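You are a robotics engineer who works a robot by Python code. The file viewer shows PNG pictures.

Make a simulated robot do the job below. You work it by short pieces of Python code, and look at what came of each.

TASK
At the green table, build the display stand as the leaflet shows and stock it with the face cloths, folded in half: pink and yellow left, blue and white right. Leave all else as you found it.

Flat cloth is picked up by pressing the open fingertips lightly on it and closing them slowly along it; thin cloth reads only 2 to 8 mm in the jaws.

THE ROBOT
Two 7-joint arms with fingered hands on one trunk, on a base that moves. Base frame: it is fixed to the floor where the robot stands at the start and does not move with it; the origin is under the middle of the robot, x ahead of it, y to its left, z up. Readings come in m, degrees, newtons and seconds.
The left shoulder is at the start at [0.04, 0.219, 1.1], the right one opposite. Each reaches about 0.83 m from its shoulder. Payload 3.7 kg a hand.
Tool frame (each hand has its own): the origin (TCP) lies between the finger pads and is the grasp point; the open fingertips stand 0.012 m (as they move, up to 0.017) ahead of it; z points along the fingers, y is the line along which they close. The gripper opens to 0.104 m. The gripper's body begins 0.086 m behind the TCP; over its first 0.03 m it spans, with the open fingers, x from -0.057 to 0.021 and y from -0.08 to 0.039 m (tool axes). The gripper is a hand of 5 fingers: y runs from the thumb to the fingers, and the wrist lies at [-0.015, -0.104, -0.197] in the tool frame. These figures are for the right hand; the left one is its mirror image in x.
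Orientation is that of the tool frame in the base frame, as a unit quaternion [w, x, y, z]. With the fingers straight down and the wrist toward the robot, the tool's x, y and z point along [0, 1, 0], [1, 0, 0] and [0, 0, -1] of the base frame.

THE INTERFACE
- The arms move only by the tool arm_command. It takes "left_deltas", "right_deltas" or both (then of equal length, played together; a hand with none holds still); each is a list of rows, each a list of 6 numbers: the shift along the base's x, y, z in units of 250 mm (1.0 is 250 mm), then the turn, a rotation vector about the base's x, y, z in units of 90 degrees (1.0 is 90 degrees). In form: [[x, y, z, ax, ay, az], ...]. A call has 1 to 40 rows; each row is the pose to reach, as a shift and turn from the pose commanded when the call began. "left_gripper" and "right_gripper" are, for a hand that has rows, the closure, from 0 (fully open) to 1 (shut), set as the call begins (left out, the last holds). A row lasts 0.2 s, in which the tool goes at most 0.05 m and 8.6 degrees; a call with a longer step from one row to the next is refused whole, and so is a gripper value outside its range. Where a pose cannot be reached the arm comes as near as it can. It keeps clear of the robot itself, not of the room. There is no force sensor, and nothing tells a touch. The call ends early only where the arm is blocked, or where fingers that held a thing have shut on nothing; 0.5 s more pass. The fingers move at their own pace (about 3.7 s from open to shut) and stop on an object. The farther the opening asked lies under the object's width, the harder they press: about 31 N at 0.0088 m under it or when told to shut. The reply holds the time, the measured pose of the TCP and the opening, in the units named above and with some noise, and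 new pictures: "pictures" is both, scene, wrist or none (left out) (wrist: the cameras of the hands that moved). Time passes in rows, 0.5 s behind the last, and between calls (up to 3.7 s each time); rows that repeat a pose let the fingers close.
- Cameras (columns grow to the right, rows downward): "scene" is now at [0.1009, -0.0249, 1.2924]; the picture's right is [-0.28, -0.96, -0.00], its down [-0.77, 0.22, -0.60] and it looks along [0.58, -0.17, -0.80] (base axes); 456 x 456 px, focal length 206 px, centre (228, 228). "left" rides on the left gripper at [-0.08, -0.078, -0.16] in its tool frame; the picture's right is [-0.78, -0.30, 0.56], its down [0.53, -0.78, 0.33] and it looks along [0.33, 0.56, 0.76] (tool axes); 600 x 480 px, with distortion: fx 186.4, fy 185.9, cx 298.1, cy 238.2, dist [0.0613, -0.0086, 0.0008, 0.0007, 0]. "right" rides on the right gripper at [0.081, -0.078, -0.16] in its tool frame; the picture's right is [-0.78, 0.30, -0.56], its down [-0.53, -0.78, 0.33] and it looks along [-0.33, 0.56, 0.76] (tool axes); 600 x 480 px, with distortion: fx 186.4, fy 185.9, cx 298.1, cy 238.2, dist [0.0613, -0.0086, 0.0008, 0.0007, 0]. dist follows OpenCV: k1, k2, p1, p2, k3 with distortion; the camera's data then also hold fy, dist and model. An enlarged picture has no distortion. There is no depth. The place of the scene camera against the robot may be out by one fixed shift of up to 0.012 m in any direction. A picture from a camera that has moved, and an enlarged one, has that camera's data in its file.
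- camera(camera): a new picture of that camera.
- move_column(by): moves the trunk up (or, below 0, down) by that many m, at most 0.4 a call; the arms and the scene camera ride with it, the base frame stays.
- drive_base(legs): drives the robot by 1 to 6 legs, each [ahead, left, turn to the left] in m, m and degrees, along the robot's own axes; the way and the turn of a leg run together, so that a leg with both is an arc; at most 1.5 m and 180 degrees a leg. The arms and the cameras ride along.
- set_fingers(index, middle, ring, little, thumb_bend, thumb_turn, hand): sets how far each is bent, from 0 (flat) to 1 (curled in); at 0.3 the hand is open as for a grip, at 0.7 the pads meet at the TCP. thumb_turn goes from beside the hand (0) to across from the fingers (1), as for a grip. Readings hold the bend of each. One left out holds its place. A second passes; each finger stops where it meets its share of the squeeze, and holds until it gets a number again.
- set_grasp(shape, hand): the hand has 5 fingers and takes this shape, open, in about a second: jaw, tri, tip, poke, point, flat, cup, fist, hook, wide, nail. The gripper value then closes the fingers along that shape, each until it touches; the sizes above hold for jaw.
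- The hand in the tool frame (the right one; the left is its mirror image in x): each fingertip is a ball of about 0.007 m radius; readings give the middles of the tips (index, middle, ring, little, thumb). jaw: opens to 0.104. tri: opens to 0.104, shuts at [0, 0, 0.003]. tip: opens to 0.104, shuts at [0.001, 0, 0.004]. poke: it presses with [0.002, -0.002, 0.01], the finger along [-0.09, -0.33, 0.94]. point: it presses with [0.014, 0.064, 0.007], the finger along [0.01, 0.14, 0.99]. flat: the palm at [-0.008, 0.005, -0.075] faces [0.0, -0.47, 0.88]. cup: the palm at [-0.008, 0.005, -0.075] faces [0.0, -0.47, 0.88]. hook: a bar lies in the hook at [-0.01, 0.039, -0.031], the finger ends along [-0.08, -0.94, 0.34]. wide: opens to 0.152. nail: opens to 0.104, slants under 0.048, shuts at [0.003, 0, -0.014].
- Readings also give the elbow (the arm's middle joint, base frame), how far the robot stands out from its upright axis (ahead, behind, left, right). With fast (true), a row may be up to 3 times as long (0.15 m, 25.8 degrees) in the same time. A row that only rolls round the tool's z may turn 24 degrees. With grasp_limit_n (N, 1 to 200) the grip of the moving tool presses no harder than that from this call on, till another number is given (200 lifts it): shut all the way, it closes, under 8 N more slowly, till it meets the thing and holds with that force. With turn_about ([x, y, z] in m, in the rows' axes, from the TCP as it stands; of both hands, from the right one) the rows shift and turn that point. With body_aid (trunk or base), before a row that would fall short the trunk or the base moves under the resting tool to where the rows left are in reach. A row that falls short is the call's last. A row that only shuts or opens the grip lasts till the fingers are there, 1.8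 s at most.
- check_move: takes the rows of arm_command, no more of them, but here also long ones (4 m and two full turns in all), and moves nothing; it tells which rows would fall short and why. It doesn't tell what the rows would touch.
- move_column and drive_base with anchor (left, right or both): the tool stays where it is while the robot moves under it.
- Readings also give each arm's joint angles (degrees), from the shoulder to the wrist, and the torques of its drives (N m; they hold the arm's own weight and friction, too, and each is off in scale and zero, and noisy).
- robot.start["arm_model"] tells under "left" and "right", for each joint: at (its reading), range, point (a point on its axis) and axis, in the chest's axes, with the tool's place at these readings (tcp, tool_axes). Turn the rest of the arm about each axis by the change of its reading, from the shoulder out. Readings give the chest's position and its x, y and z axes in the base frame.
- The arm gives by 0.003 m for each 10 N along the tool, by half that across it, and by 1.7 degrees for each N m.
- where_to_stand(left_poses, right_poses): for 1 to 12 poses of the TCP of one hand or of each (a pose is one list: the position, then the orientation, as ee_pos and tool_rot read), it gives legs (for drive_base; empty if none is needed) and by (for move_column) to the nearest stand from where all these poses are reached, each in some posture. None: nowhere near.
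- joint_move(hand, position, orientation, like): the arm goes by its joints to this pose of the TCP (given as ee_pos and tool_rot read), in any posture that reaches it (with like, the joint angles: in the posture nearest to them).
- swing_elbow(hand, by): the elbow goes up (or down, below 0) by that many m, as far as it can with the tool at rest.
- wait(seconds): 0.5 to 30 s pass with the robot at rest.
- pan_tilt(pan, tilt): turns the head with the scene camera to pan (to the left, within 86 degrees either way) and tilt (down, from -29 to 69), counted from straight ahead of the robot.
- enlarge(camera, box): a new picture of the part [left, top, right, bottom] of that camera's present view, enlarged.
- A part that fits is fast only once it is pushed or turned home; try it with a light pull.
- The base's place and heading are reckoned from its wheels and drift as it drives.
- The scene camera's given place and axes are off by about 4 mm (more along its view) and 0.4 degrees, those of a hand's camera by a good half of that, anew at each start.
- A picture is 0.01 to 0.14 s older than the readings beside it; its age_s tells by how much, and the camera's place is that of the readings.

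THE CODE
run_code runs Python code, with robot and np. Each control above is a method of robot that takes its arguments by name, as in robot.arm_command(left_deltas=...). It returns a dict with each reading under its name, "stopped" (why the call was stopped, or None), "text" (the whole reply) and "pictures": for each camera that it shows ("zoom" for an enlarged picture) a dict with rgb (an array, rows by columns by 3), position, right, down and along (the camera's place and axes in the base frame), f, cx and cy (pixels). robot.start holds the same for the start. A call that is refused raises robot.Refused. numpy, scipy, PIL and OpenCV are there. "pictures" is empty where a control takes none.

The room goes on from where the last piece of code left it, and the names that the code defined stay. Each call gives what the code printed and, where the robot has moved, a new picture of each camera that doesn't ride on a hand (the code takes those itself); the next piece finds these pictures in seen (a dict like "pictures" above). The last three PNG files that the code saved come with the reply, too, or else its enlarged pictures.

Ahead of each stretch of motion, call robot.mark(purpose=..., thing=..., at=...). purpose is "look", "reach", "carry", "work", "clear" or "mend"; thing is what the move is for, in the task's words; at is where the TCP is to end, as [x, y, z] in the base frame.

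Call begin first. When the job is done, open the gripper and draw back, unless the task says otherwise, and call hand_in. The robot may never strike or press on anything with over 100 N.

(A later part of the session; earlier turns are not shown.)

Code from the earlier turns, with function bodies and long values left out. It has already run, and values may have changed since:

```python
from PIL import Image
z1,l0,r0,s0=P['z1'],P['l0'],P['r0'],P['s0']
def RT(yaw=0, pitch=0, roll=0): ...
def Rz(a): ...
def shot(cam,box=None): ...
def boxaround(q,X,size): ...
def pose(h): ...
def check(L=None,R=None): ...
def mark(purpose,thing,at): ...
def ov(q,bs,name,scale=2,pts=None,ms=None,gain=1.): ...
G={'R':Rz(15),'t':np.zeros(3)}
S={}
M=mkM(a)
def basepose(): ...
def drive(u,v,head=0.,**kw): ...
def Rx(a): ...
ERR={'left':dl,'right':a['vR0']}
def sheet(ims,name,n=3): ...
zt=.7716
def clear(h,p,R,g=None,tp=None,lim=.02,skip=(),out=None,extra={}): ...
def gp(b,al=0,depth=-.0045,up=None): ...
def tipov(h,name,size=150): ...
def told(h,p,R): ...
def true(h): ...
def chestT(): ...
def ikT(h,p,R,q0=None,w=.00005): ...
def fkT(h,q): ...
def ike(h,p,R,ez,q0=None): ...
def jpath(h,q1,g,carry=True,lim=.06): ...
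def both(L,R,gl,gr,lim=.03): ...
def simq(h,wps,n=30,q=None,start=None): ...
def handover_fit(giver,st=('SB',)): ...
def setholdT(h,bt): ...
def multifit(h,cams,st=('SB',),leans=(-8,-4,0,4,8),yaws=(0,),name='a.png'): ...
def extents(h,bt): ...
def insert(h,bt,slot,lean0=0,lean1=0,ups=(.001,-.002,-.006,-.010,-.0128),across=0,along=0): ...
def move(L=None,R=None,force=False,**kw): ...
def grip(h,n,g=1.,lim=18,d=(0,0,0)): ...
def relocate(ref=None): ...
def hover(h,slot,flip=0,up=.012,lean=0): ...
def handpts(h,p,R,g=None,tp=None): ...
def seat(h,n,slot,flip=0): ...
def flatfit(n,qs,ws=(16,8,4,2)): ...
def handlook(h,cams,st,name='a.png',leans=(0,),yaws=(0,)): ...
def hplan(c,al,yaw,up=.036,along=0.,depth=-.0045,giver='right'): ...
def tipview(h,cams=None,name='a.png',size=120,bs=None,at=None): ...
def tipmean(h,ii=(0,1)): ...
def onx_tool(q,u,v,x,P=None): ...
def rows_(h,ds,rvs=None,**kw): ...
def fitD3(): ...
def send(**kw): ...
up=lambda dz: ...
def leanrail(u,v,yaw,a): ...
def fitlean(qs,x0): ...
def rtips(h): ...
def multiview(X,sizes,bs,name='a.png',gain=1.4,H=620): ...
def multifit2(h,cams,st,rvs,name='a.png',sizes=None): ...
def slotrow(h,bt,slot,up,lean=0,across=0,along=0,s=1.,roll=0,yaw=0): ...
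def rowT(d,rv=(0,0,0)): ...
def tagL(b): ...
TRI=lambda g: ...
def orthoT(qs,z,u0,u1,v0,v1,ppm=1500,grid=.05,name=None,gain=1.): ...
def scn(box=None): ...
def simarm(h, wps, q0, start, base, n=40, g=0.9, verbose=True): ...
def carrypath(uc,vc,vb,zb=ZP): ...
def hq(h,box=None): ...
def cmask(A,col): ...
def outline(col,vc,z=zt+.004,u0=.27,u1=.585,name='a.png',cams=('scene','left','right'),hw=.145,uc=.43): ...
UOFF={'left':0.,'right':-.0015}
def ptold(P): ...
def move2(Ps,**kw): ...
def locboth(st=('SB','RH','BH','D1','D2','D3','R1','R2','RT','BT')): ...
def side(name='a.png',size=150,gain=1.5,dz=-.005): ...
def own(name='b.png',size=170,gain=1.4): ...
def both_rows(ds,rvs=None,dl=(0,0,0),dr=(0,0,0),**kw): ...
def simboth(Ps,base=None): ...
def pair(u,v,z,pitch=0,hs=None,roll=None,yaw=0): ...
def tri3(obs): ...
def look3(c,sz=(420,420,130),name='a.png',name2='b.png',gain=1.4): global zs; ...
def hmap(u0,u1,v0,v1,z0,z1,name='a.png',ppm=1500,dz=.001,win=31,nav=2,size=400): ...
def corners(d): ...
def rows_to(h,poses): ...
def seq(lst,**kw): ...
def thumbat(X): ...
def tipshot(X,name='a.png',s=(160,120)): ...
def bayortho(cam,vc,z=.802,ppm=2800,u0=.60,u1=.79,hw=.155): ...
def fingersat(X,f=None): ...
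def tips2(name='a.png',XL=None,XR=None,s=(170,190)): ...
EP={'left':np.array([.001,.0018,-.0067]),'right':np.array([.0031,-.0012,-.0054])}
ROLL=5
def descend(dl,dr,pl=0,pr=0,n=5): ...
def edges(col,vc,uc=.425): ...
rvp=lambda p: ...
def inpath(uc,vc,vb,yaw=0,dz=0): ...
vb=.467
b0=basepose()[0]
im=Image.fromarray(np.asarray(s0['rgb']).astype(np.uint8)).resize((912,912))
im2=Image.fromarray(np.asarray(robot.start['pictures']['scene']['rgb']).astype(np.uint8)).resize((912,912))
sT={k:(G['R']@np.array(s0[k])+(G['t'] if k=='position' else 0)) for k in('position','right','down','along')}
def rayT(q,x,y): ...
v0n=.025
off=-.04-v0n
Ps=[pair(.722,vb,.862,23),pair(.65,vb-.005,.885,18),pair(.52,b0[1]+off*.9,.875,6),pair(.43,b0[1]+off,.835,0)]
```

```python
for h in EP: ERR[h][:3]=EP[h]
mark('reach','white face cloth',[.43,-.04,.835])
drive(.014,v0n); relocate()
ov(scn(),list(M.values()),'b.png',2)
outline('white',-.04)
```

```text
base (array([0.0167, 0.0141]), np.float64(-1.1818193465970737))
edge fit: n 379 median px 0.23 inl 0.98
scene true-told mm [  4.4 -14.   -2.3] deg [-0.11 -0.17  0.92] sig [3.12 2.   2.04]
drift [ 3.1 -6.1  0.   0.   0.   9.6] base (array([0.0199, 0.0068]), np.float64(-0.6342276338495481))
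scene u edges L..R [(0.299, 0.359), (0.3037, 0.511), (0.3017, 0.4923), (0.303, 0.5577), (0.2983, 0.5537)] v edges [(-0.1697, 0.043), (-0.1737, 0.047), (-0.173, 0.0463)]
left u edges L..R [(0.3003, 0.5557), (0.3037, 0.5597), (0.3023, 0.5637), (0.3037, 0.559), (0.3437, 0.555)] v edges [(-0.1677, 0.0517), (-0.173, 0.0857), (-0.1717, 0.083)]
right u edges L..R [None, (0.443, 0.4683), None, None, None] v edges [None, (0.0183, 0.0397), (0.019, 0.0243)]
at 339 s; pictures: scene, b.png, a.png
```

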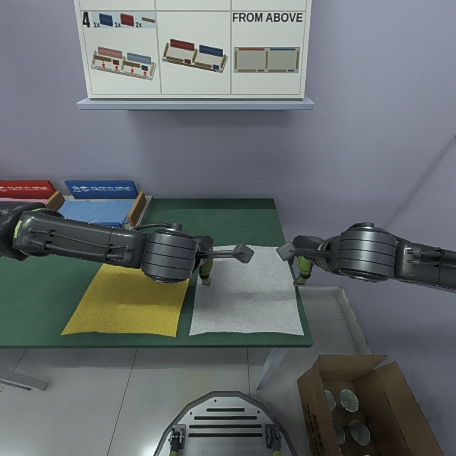

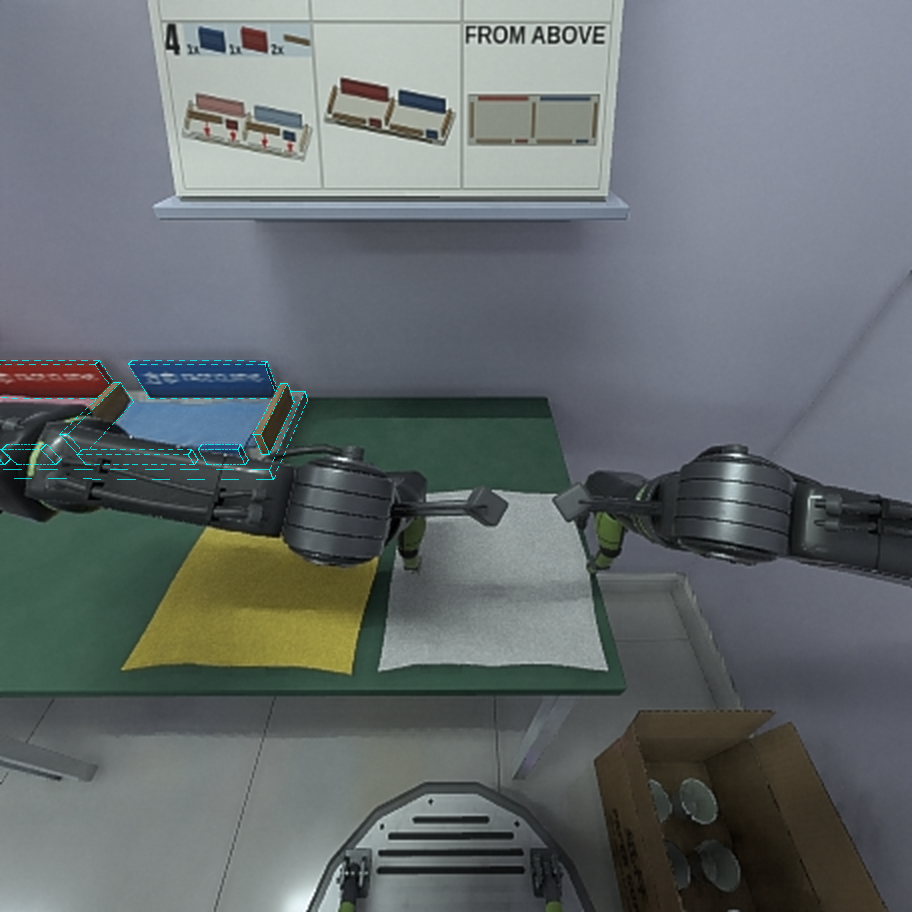

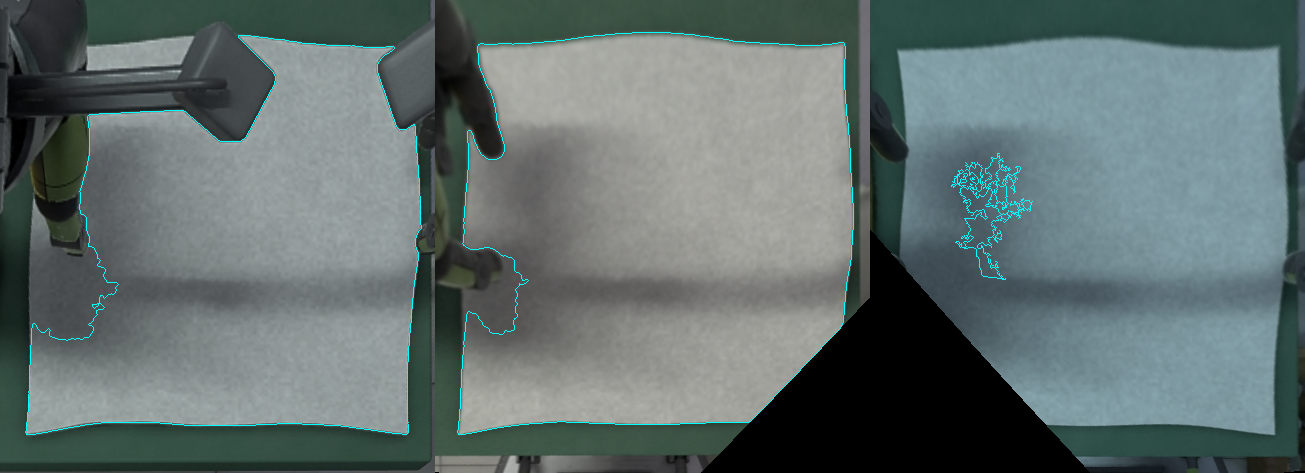

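```python
def cmask2(A,col):
    A=np.asarray(A).astype(float); r,g,b=A[...,0],A[...,1],A[...,2]
    if col=='white': return ((np.minimum(r,b)+.5*(np.maximum(r,b)-np.minimum(r,b)))>.9*g)&(g>70)
    return cmask(A.astype(np.uint8),col)
def edges(col,vc,uc=.425):
    out={}
    for cam,sg in(('left',1),('right',-1)):
        q=hq(cam); A=np.asarray(orthoT([q],zt+.004,.27,.585,vc-.145,vc+.145,3000,grid=0)).astype(float); c=int((.145-sg*.085)*3000); pr=A[:,c-20:c+20].mean(1)[:,0]; pr=np.convolve(pr,np.ones(3)/3,'same'); gr=np.gradient(pr); n=len(pr)
        i0=10+np.argmax(gr[10:260]); i1=n-300+np.argmin(gr[n-300:n-45]); out[cam]=np.array([.585-i1/3000,.585-i0/3000])
    return out
def pinchpose(u,v,yaw=0,zl=.791,zr=.793,pl=-.3,pr=.9):
    P=pair(u,v,.8,0,yaw=yaw); W=ptold(P); out={}
    for h,z,p,s in(('left',zl,pl,1),('right',zr,pr,-1)):
        Rq=Rz(yaw)@RT(0,p)@RT(0,0).T@Rx(-s*ROLL)@RT(0,0); out[h]=(np.r_[W[h][0][:2],z],Rz(-.4 if h=='left' else -.7)@Rq)
    return out
print(edges('white',-.04))
W=pinchpose(.4205,-.042); up=lambda w,d:(w[0]+[0,0,d],w[1])
mark('reach','white face cloth',[.4205,-.042,.786])
move(L=[up(W['left'],.012),W['left']],R=[up(W['right'],.012),W['right']],step=.009,nmin=6)
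for h in W: print(h,'short',((pose(h)[0]-W[h][0])*1e3).round(1),rtips(h)[[0,4]].round(4).tolist(),(np.array(S[h+'_fingertips'])[[0,4]]*1e3).round(1).tolist())
E0=edges('white',-.04); print(E0)
side('b.png',130)
```

```text
{'left': array([0.3027, 0.5553]), 'right': array([0.3003, 0.553 ])}
left T [0.4193 0.0601 0.7931] ypr [-0.79 -0.19 -5.11] w 0.0456 q [84.7, 33.0, -100.3, 129.4, 40.7, -84.5, 103.4] elbow [0.34 0.38 1.03]
right T [ 0.4161 -0.1462  0.7956] ypr [-0.51  1.    5.24] w 0.0451 q [67.8, 56.2, -82.7, 137.0, 36.4, -80.6, 84.5] elbow [ 0.23 -0.46  0.99]
left short [-0.2 -1.1  2.1] [[0.4508, 0.0612, 0.7816], [0.3894, 0.0614, 0.7834]] [[-0.2, 30.5, 4.7], [-0.4, -30.9, 3.1]]
right short [ 0.2 -0.4  2.6] [[0.4515, -0.1471, 0.7847], [0.3903, -0.1471, 0.7846]] [[-0.2, 29.7, 4.2], [-0.1, -31.5, 3.0]]
{'left': array([0.3023, 0.5563]), 'right': array([0.3  , 0.555])}
at 341 s; pictures: scene, b.png
```

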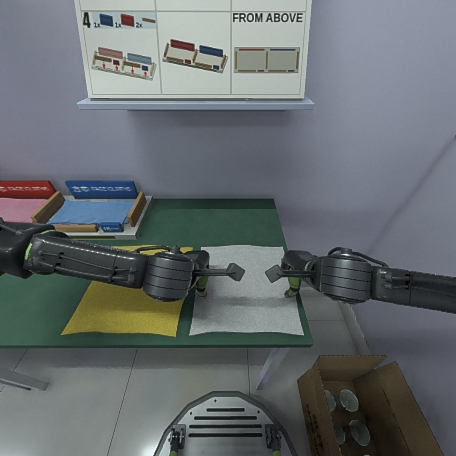

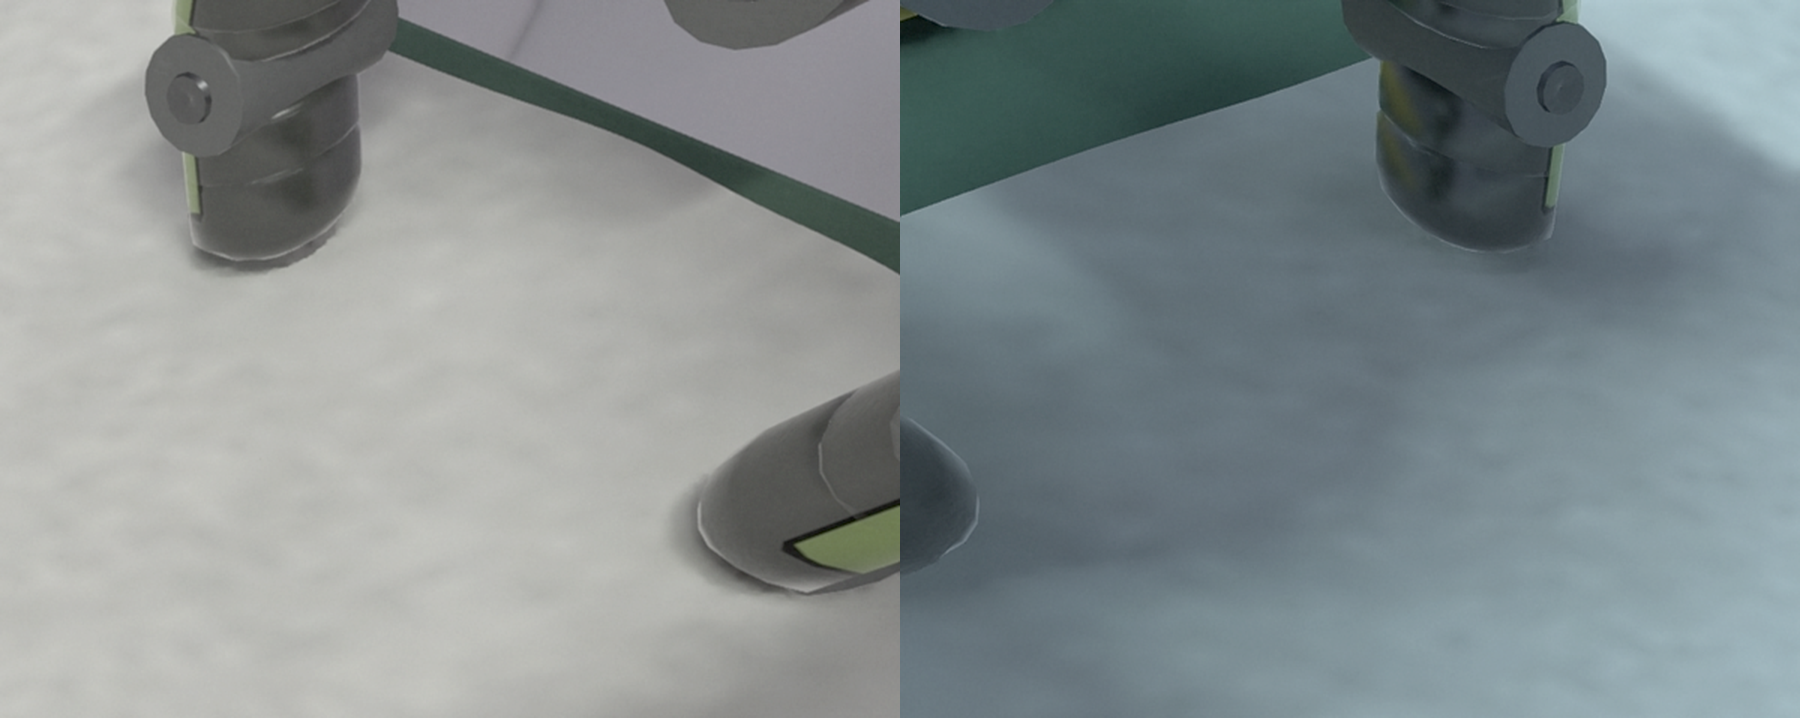

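```python
send(left_deltas=[rowT((0,0,-.0003))]*8,right_deltas=[rowT((0,0,0))]*8,left_gripper=1,right_gripper=1,grasp_limit_n=24)
def flaps(col,vc):
    E=edges(col,vc)
    for h in E: t_=rtips(h)[[0,4]]; print(h,'edges moved',((E[h]-E0[h])*1e3).round(1),t_.round(4).tolist(),'near flap',round(t_[1,0]-E[h][0],4),'far flap',round(E[h][1]-t_[0,0],4))
flaps('white',-.04)
side('b.png',170)
```

```text
left T [0.4191 0.0589 0.7946] ypr [-0.79 -0.07 -5.34] w 0.0014 q [84.8, 33.0, -100.2, 129.4, 40.9, -84.4, 103.3] elbow [0.34 0.38 1.03]
right T [ 0.4145 -0.146   0.7957] ypr [-0.51  0.88  5.47] w 0.0 q [67.8, 56.2, -82.7, 137.1, 36.6, -80.7, 84.6] elbow [ 0.23 -0.46  0.99]
left edges moved [ 18.  -19.3] [[0.4233, 0.0588, 0.7842], [0.4097, 0.0607, 0.785]] near flap 0.0894 far flap 0.1137
right edges moved [  6.  -31.3] [[0.4164, -0.1435, 0.7864], [0.3993, -0.1457, 0.7856]] near flap 0.0933 far flap 0.1072
at 345 s; pictures: scene, b.png
```

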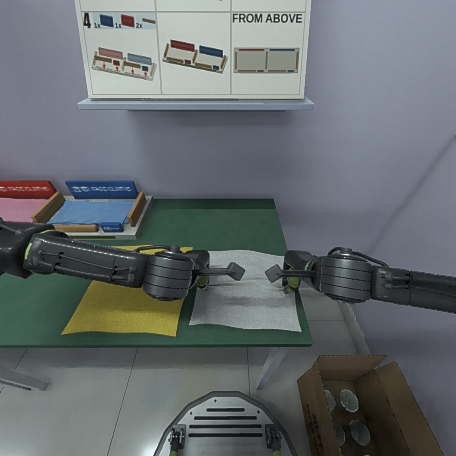

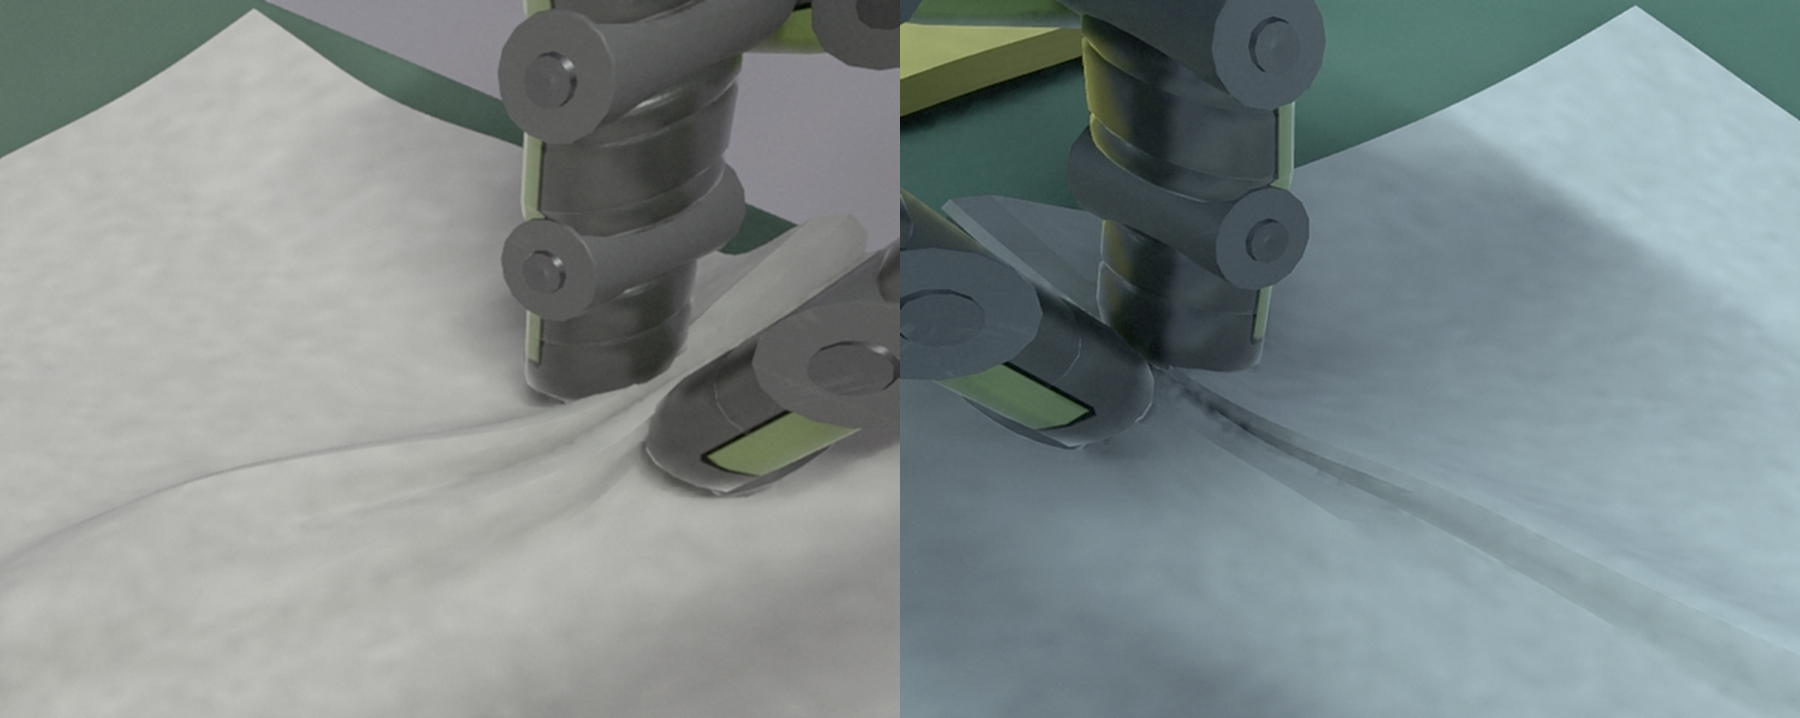

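```python
mark('work','white face cloth',[.42,-.042,.80])
both_rows([(0,0,z) for z in (.001,.002,.003,.005,.009,.016)])
b0=basepose()[0]
Ps=[pair(.422,-.042,.86,2),pair(.45,-.025,.925,7),pair(.505,b0[1]+.003,.937,13)]
L,R=simboth(Ps); check(L,R); side('a.png',200)
```

```text
left T [0.4193 0.0602 0.8061] ypr [-0.64 -0.28 -5.05] w 0.0 q [86.7, 33.0, -99.8, 130.0, 43.1, -84.9, 103.4] elbow [0.34 0.38 1.04]
right T [ 0.4159 -0.146   0.8082] ypr [-0.67  0.92  5.15] w 0.0 q [69.1, 56.2, -81.6, 137.7, 38.6, -82.0, 84.2] elbow [ 0.24 -0.46  1.  ]
left short [ 0.1  1.3 -4.5] w 0.0 [[-2.2, -0.1, 2.3], [7.8, -2.6, -58.9], [3.0, -7.7, 0.7]]
right short [ 1.4 -0.  -3.5] w 0.0 [[3.1, -3.2, 2.2], [-8.7, -1.9, -59.1], [1.2, -20.7, 3.3]]
left end q [ 99.  44. -90. 126.  50. -81.  87.] margins [ 70.  56.  47.  12. 107.  26.  69.] elbow [0.3  0.43 1.1 ] minz 1.04 {}
right end q [ 85.  42. -74. 126.  46. -89.  80.] margins [ 85.  65.  65.   5. 109.  24.  88.] elbow [ 0.3  -0.41  1.05] minz 1.0 {}
{'hands': (21.8, 'cam/cam', 0.0)}
every row is in reach
left fingertips at the last pose, as now bent (base frame): [[0.503, -0.03, 0.941], [0.492, -0.011, 1.0], [0.495, 0.007, 1.004], [0.496, 0.019, 1.008], [0.498, -0.023, 0.941]]
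right fingertips at the last pose, as now bent (base frame): [[0.438, -0.222, 0.941], [0.42, -0.235, 0.999], [0.412, -0.249, 1.003], [0.408, -0.261, 1.006], [0.422, -0.219, 0.936]]
at 346 s; pictures: scene, a.png
```

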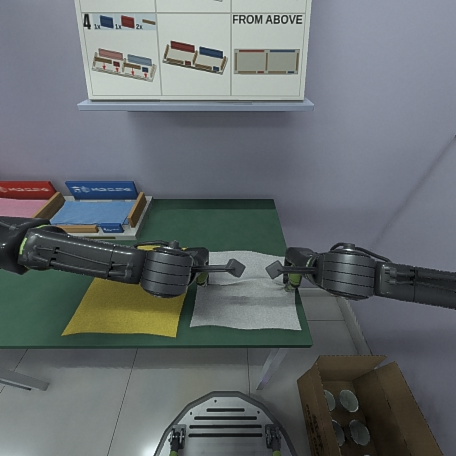

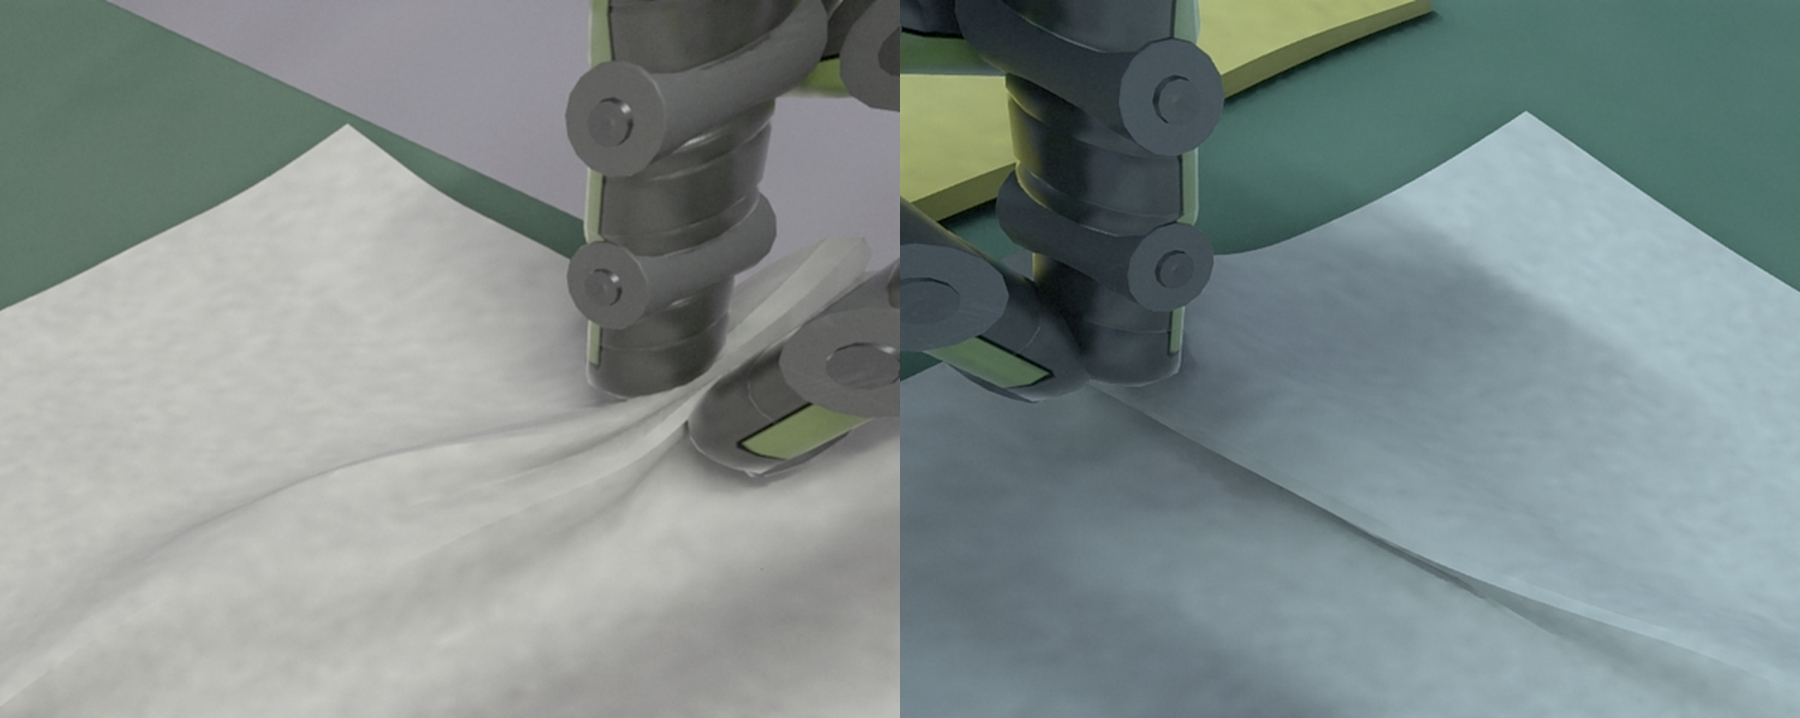

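```python
X=rtips('left')[[0,4]].mean(0); ims=[]
for cam,s in(('left',90),('right',80)):
    q=shot(cam); ims.append(ov(hq(cam,boxaround(q,[X],s)),[],None,1.5,gain=2.0))
sheet(ims,'a.png',2)
q=scn(); ov(scn(boxaround(q,[[.41,-.04,.79]],150)),[],'b.png',2)
flaps('white',-.04)
```

```text
left edges moved [ 17.3 -20. ] [[0.4202, 0.0596, 0.7973], [0.4126, 0.065, 0.7985]] near flap 0.0929 far flap 0.1162
right edges moved [ 10.7 -31.7] [[0.4184, -0.1438, 0.7988], [0.4009, -0.1456, 0.7972]] near flap 0.0903 far flap 0.1049
at 346 s; pictures: a.png, b.png
```

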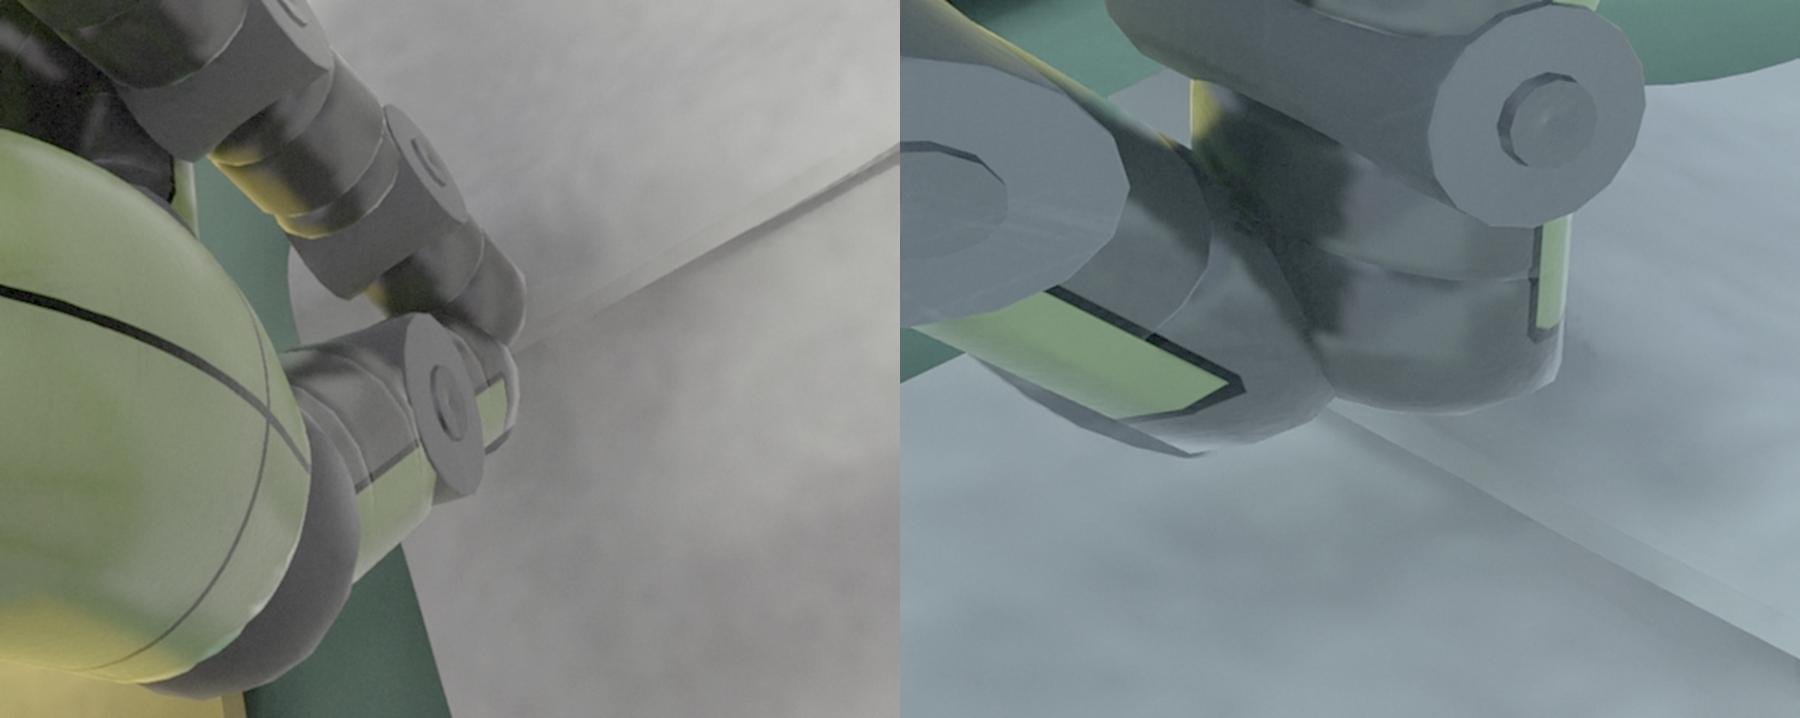

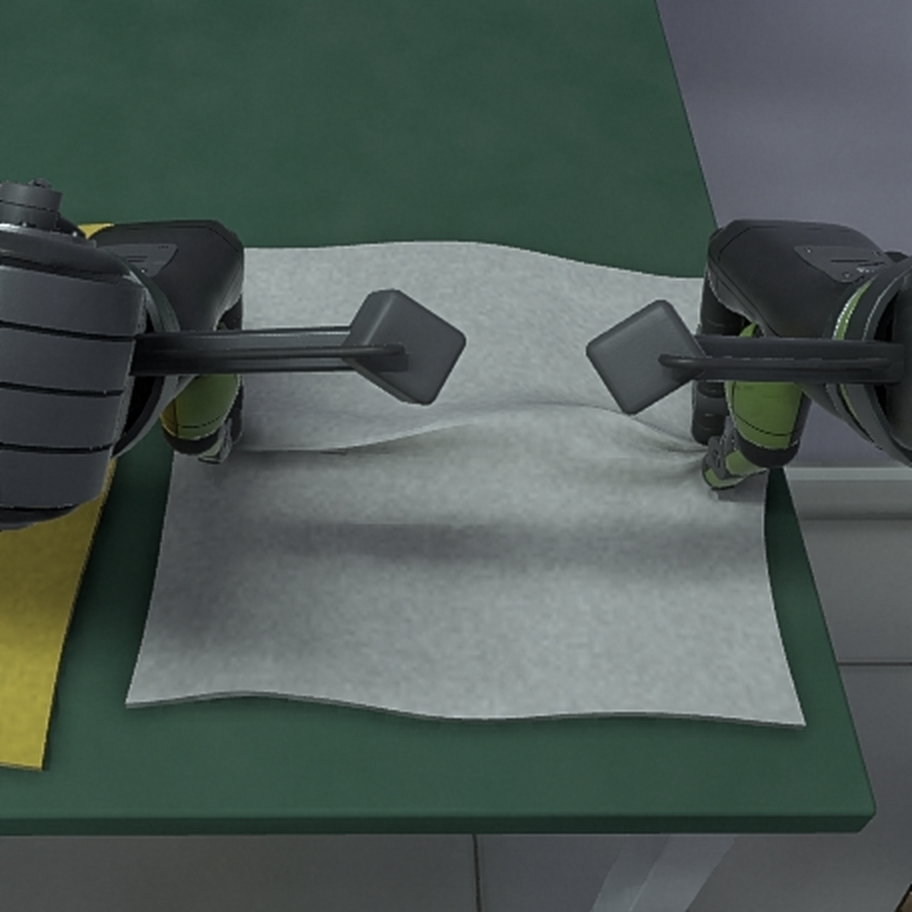

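```python
mark('mend','white face cloth',[.4215,.061,.786])
send(left_deltas=[rowT((.0015,0,.004))]*5,left_gripper=.72)
print(rtips('left')[[0,4]].round(4).tolist(),(np.array(S['left_fingertips'])[[0,4]]*1e3).round(1).tolist())
flaps('white',-.04)
X=rtips('left')[[0,4]].mean(0)-[0,0,.008]; ims=[]
for cam,s in(('left',150),('right',150)):
    q=shot(cam); ims.append(ov(hq(cam,boxaround(q,[X],s)),[],None,1.5,gain=2.0))
sheet(ims,'a.png',2)
```

```text
left T [0.4204 0.0599 0.8104] ypr [-0.8  -0.28 -5.05] w 0.0275 q [87.1, 33.1, -99.2, 130.0, 43.9, -85.0, 102.9] elbow [0.34 0.39 1.04]
[[0.4428, 0.0619, 0.8002], [0.3999, 0.0621, 0.8009]] [[0.6, 21.4, 3.4], [0.5, -21.5, 2.9]]
left edges moved [ 17.  -19.7] [[0.4428, 0.0619, 0.8002], [0.3999, 0.0621, 0.8009]] near flap 0.0806 far flap 0.0939
right edges moved [ 10.7 -31.3] [[0.4184, -0.1443, 0.7998], [0.4009, -0.1461, 0.7981]] near flap 0.0902 far flap 0.1053
at 348 s; pictures: scene, a.png
```

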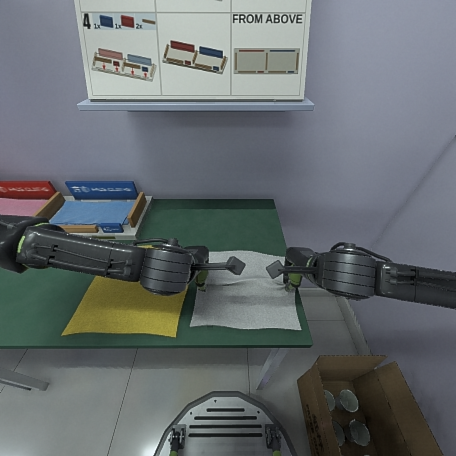

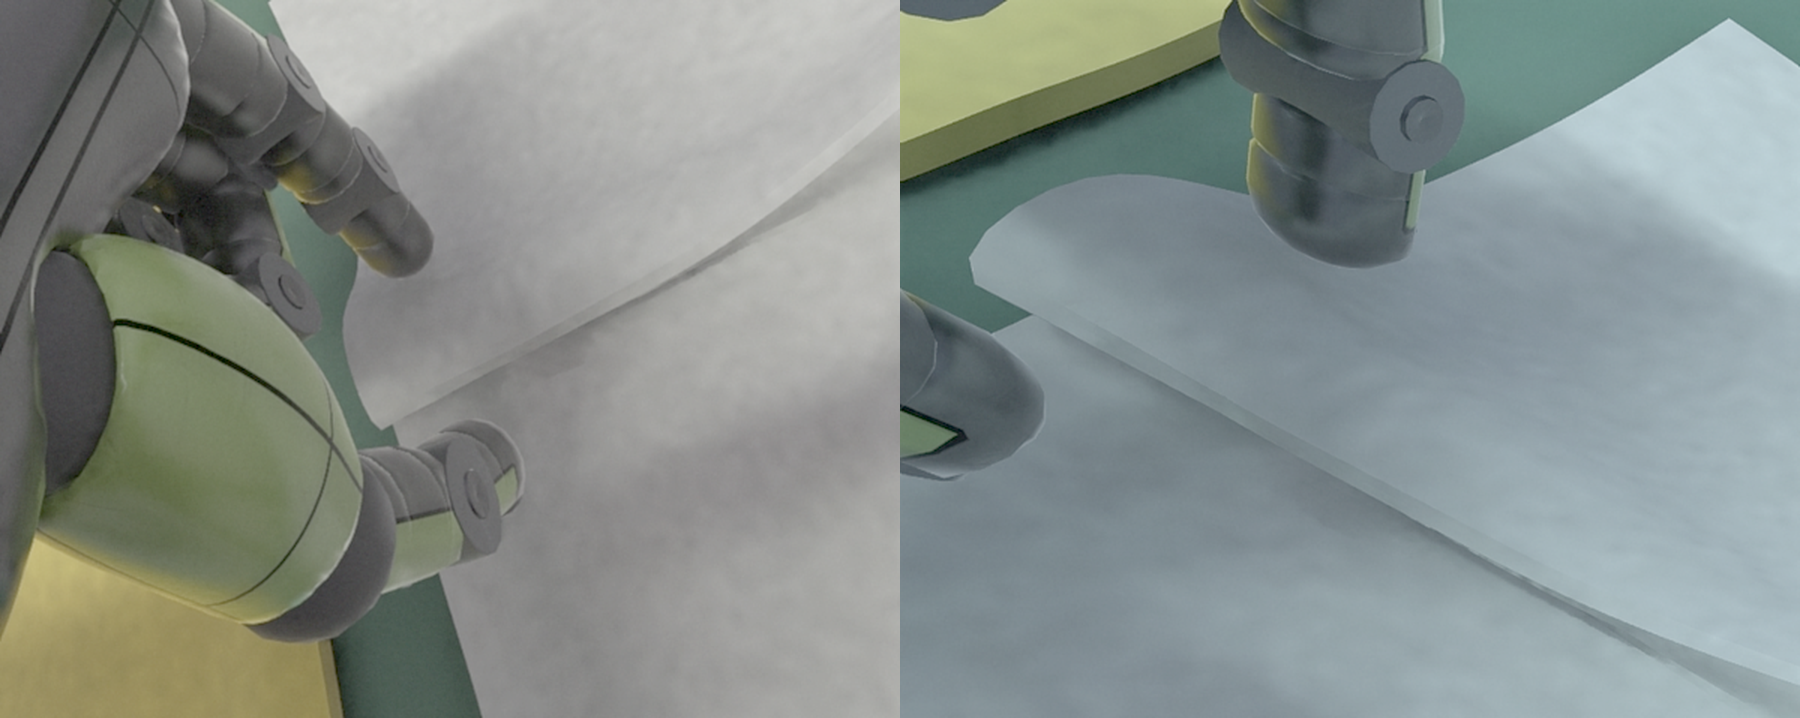

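```python
p0=pose('left')[0].copy(); dz=.7914-p0[2]
send(left_deltas=[rowT((-.001,0,dz*f),rvp(.3)) for f in(.15,.4,.7,.9,1)],left_gripper=.66)
print('short',((pose('left')[0][2]-.7914)*1e3).round(1)); flaps('white',-.04)
def lefttip(name='a.png',s=150):
    X=rtips('left')[[0,4]].mean(0); ims=[]
    for cam in('left','right'):
        q=shot(cam); ims.append(ov(hq(cam,boxaround(q,[X],s)),[],None,1.5,gain=2.0))
    sheet(ims,name,2)
lefttip()
send(left_deltas=[rowT((0,0,0))]*7,left_gripper=1,grasp_limit_n=14)
flaps('white',-.04); lefttip('b.png')
```

```text
left T [0.4201 0.0598 0.7936] ypr [-0.47 -0.13 -5.02] w 0.0336 q [84.8, 32.8, -100.8, 129.3, 40.5, -84.5, 103.8] elbow [0.34 0.38 1.03]
short 2.2
left edges moved [ 17. -19.] [[0.4449, 0.061, 0.7826], [0.3953, 0.0609, 0.7837]] near flap 0.076 far flap 0.0924
right edges moved [ 10.7 -31.3] [[0.4183, -0.1444, 0.7997], [0.4008, -0.1461, 0.798]] near flap 0.0901 far flap 0.1054
left T [0.4204 0.0599 0.7927] ypr [-0.46  0.03 -5.  ] w 0.0093 q [84.7, 32.7, -100.8, 129.3, 40.3, -84.6, 103.9] elbow [0.34 0.38 1.03]
left edges moved [ 22.7 -31.3] [[0.4332, 0.0606, 0.7833], [0.4142, 0.0623, 0.7838]] near flap 0.0892 far flap 0.0918
right edges moved [ 11. -33.] [[0.4183, -0.1446, 0.7997], [0.4008, -0.1463, 0.798]] near flap 0.0898 far flap 0.1037
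at 352 s; pictures: scene, a.png, b.png
```

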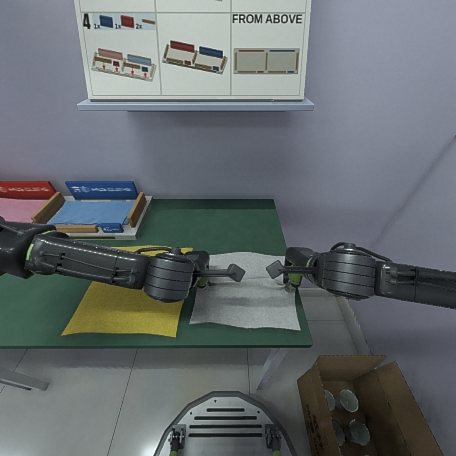

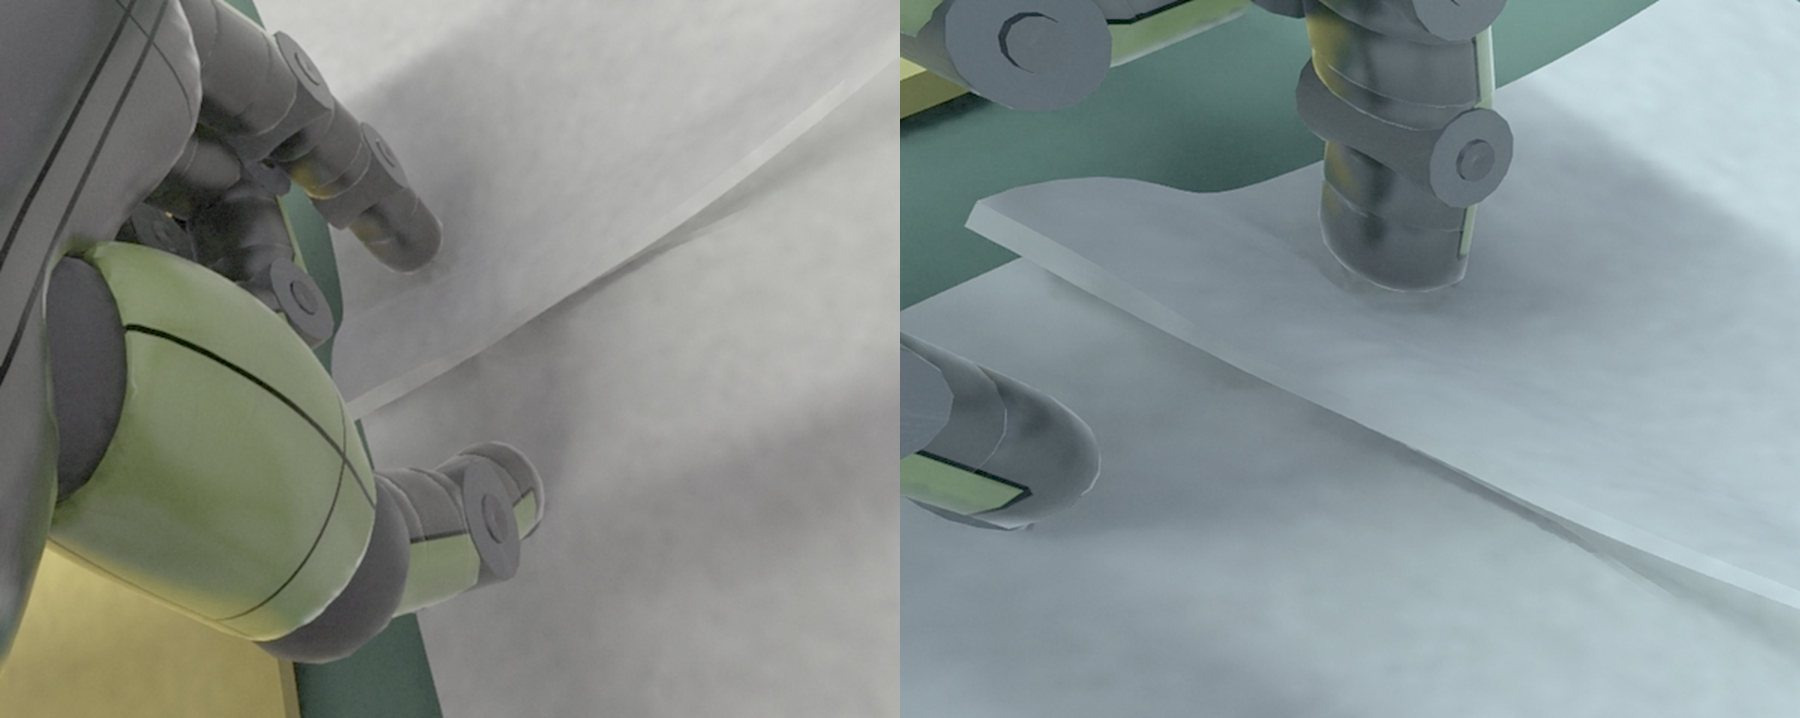

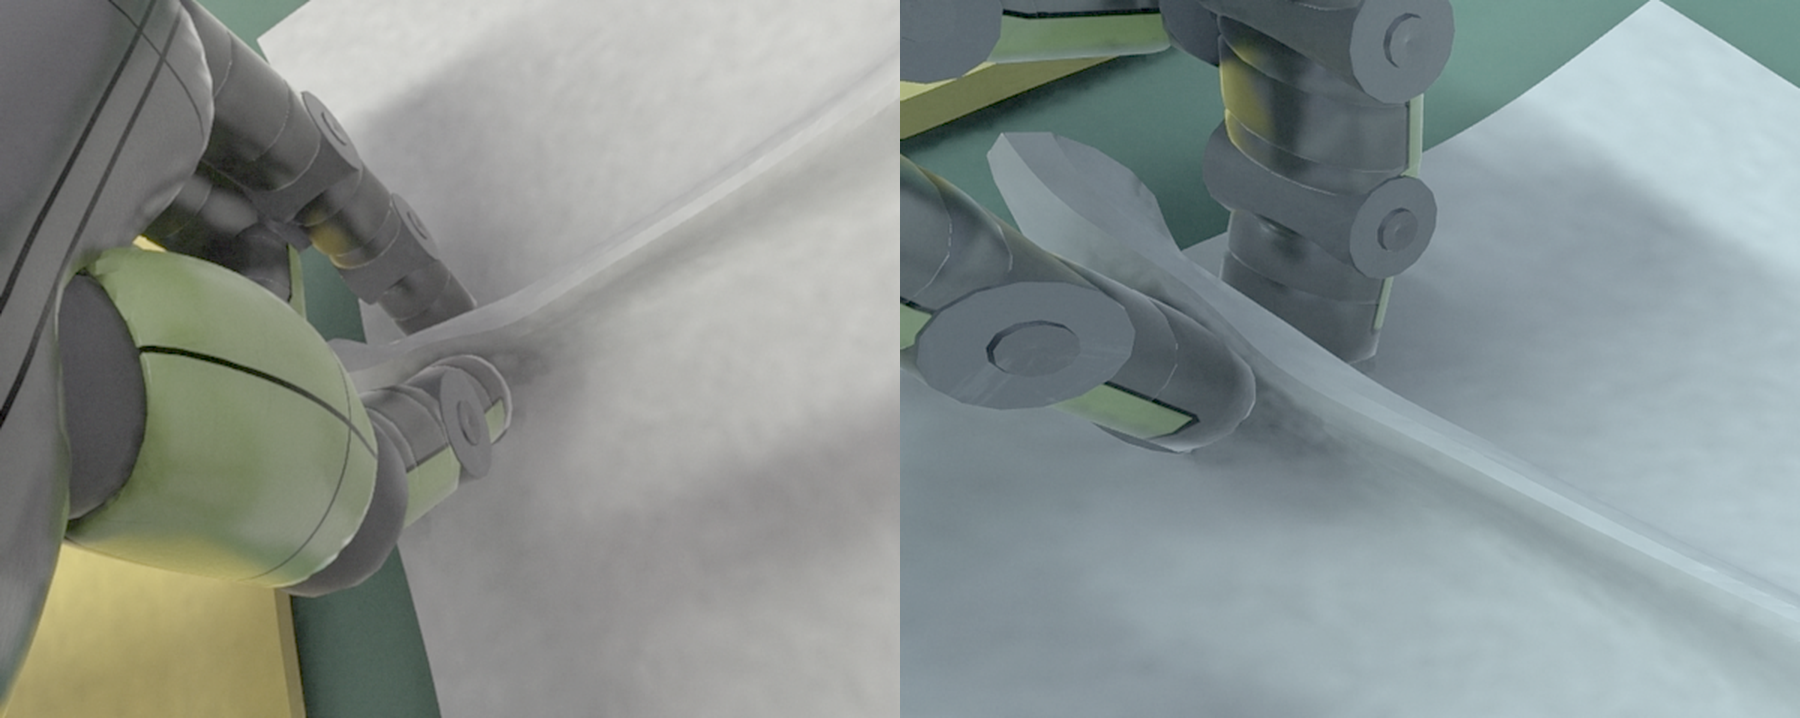

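```python
mark('carry','white face cloth',[.505,.01,.937])
send(left_deltas=[rowT((0,0,z)) for z in(.001,.002,.004,.008,.015,.024,.034)],right_deltas=[rowT((0,0,z)) for z in(0,0,0,0,.002,.008,.017)])
for h in('left','right'): print(np.array(S[h+'_fingertips'])[[0,4]].round(4).tolist())
side('a.png',200)
```

```text
left T [0.4193 0.0603 0.8262] ypr [-0.47 -0.13 -5.02] w 0.0093 q [88.0, 33.2, -96.8, 130.8, 46.3, -86.9, 102.3] elbow [0.34 0.39 1.05]
right T [ 0.4163 -0.1459  0.8263] ypr [-0.67  0.92  5.15] w 0.0 q [71.3, 56.1, -79.6, 138.3, 42.3, -83.7, 83.5] elbow [ 0.24 -0.46  1.  ]
[[-0.0008, 0.0098, 0.0036], [0.0007, -0.0072, 0.0021]]
[[0.0031, -0.0032, 0.0022], [0.0006, -0.019, 0.0024]]
at 354 s; pictures: scene, a.png
```

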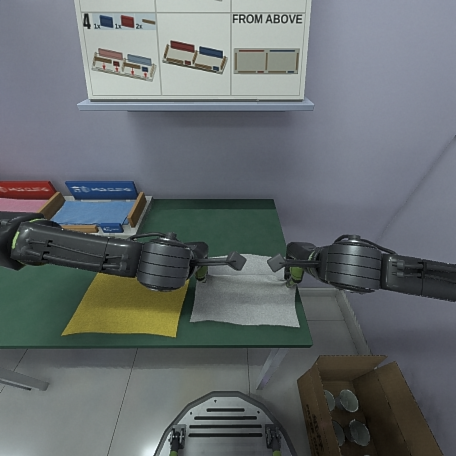

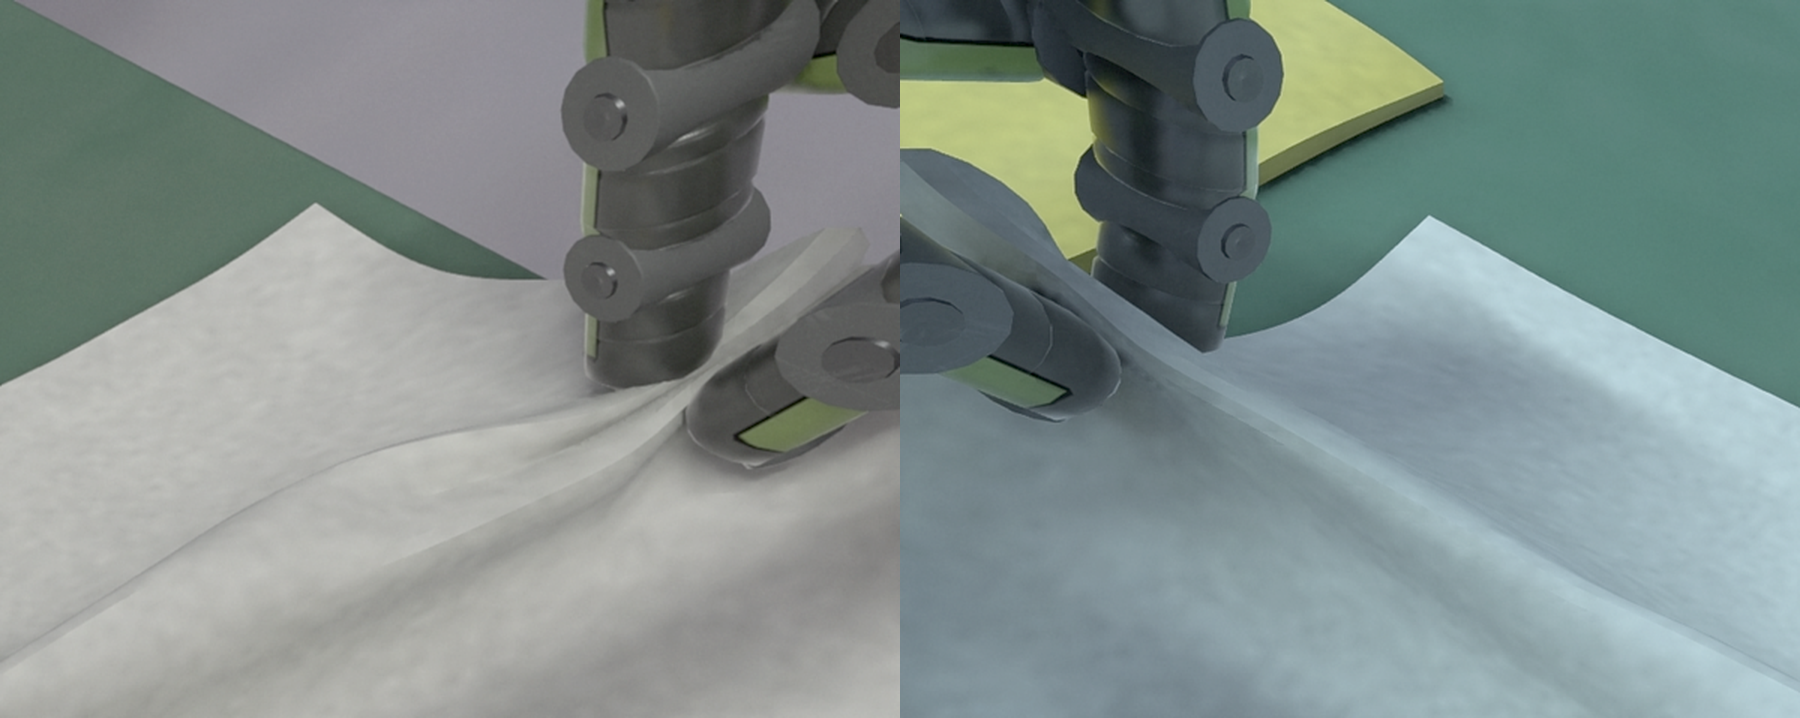

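```python
UOFF['right']=.009
Ps=[pair(.424,-.042,.875,2),pair(.452,-.025,.927,7),pair(.50,b0[1]+.003,.937,13)]
move2(Ps,step=.02)
look3([.50,.01,.87],(480,480,200))
```

```text
left T [0.4993 0.1125 0.9426] ypr [-0.31 12.97 -5.29] w 0.0091 q [99.8, 44.2, -89.7, 127.1, 50.5, -81.4, 87.5] elbow [0.3  0.44 1.1 ]
right T [ 0.506  -0.095   0.9418] ypr [-0.69 12.81  5.46] w 0.0 q [86.1, 42.0, -74.7, 125.3, 46.3, -88.7, 80.1] elbow [ 0.3  -0.41  1.05]
at 357 s; pictures: scene, a.png, b.png
```

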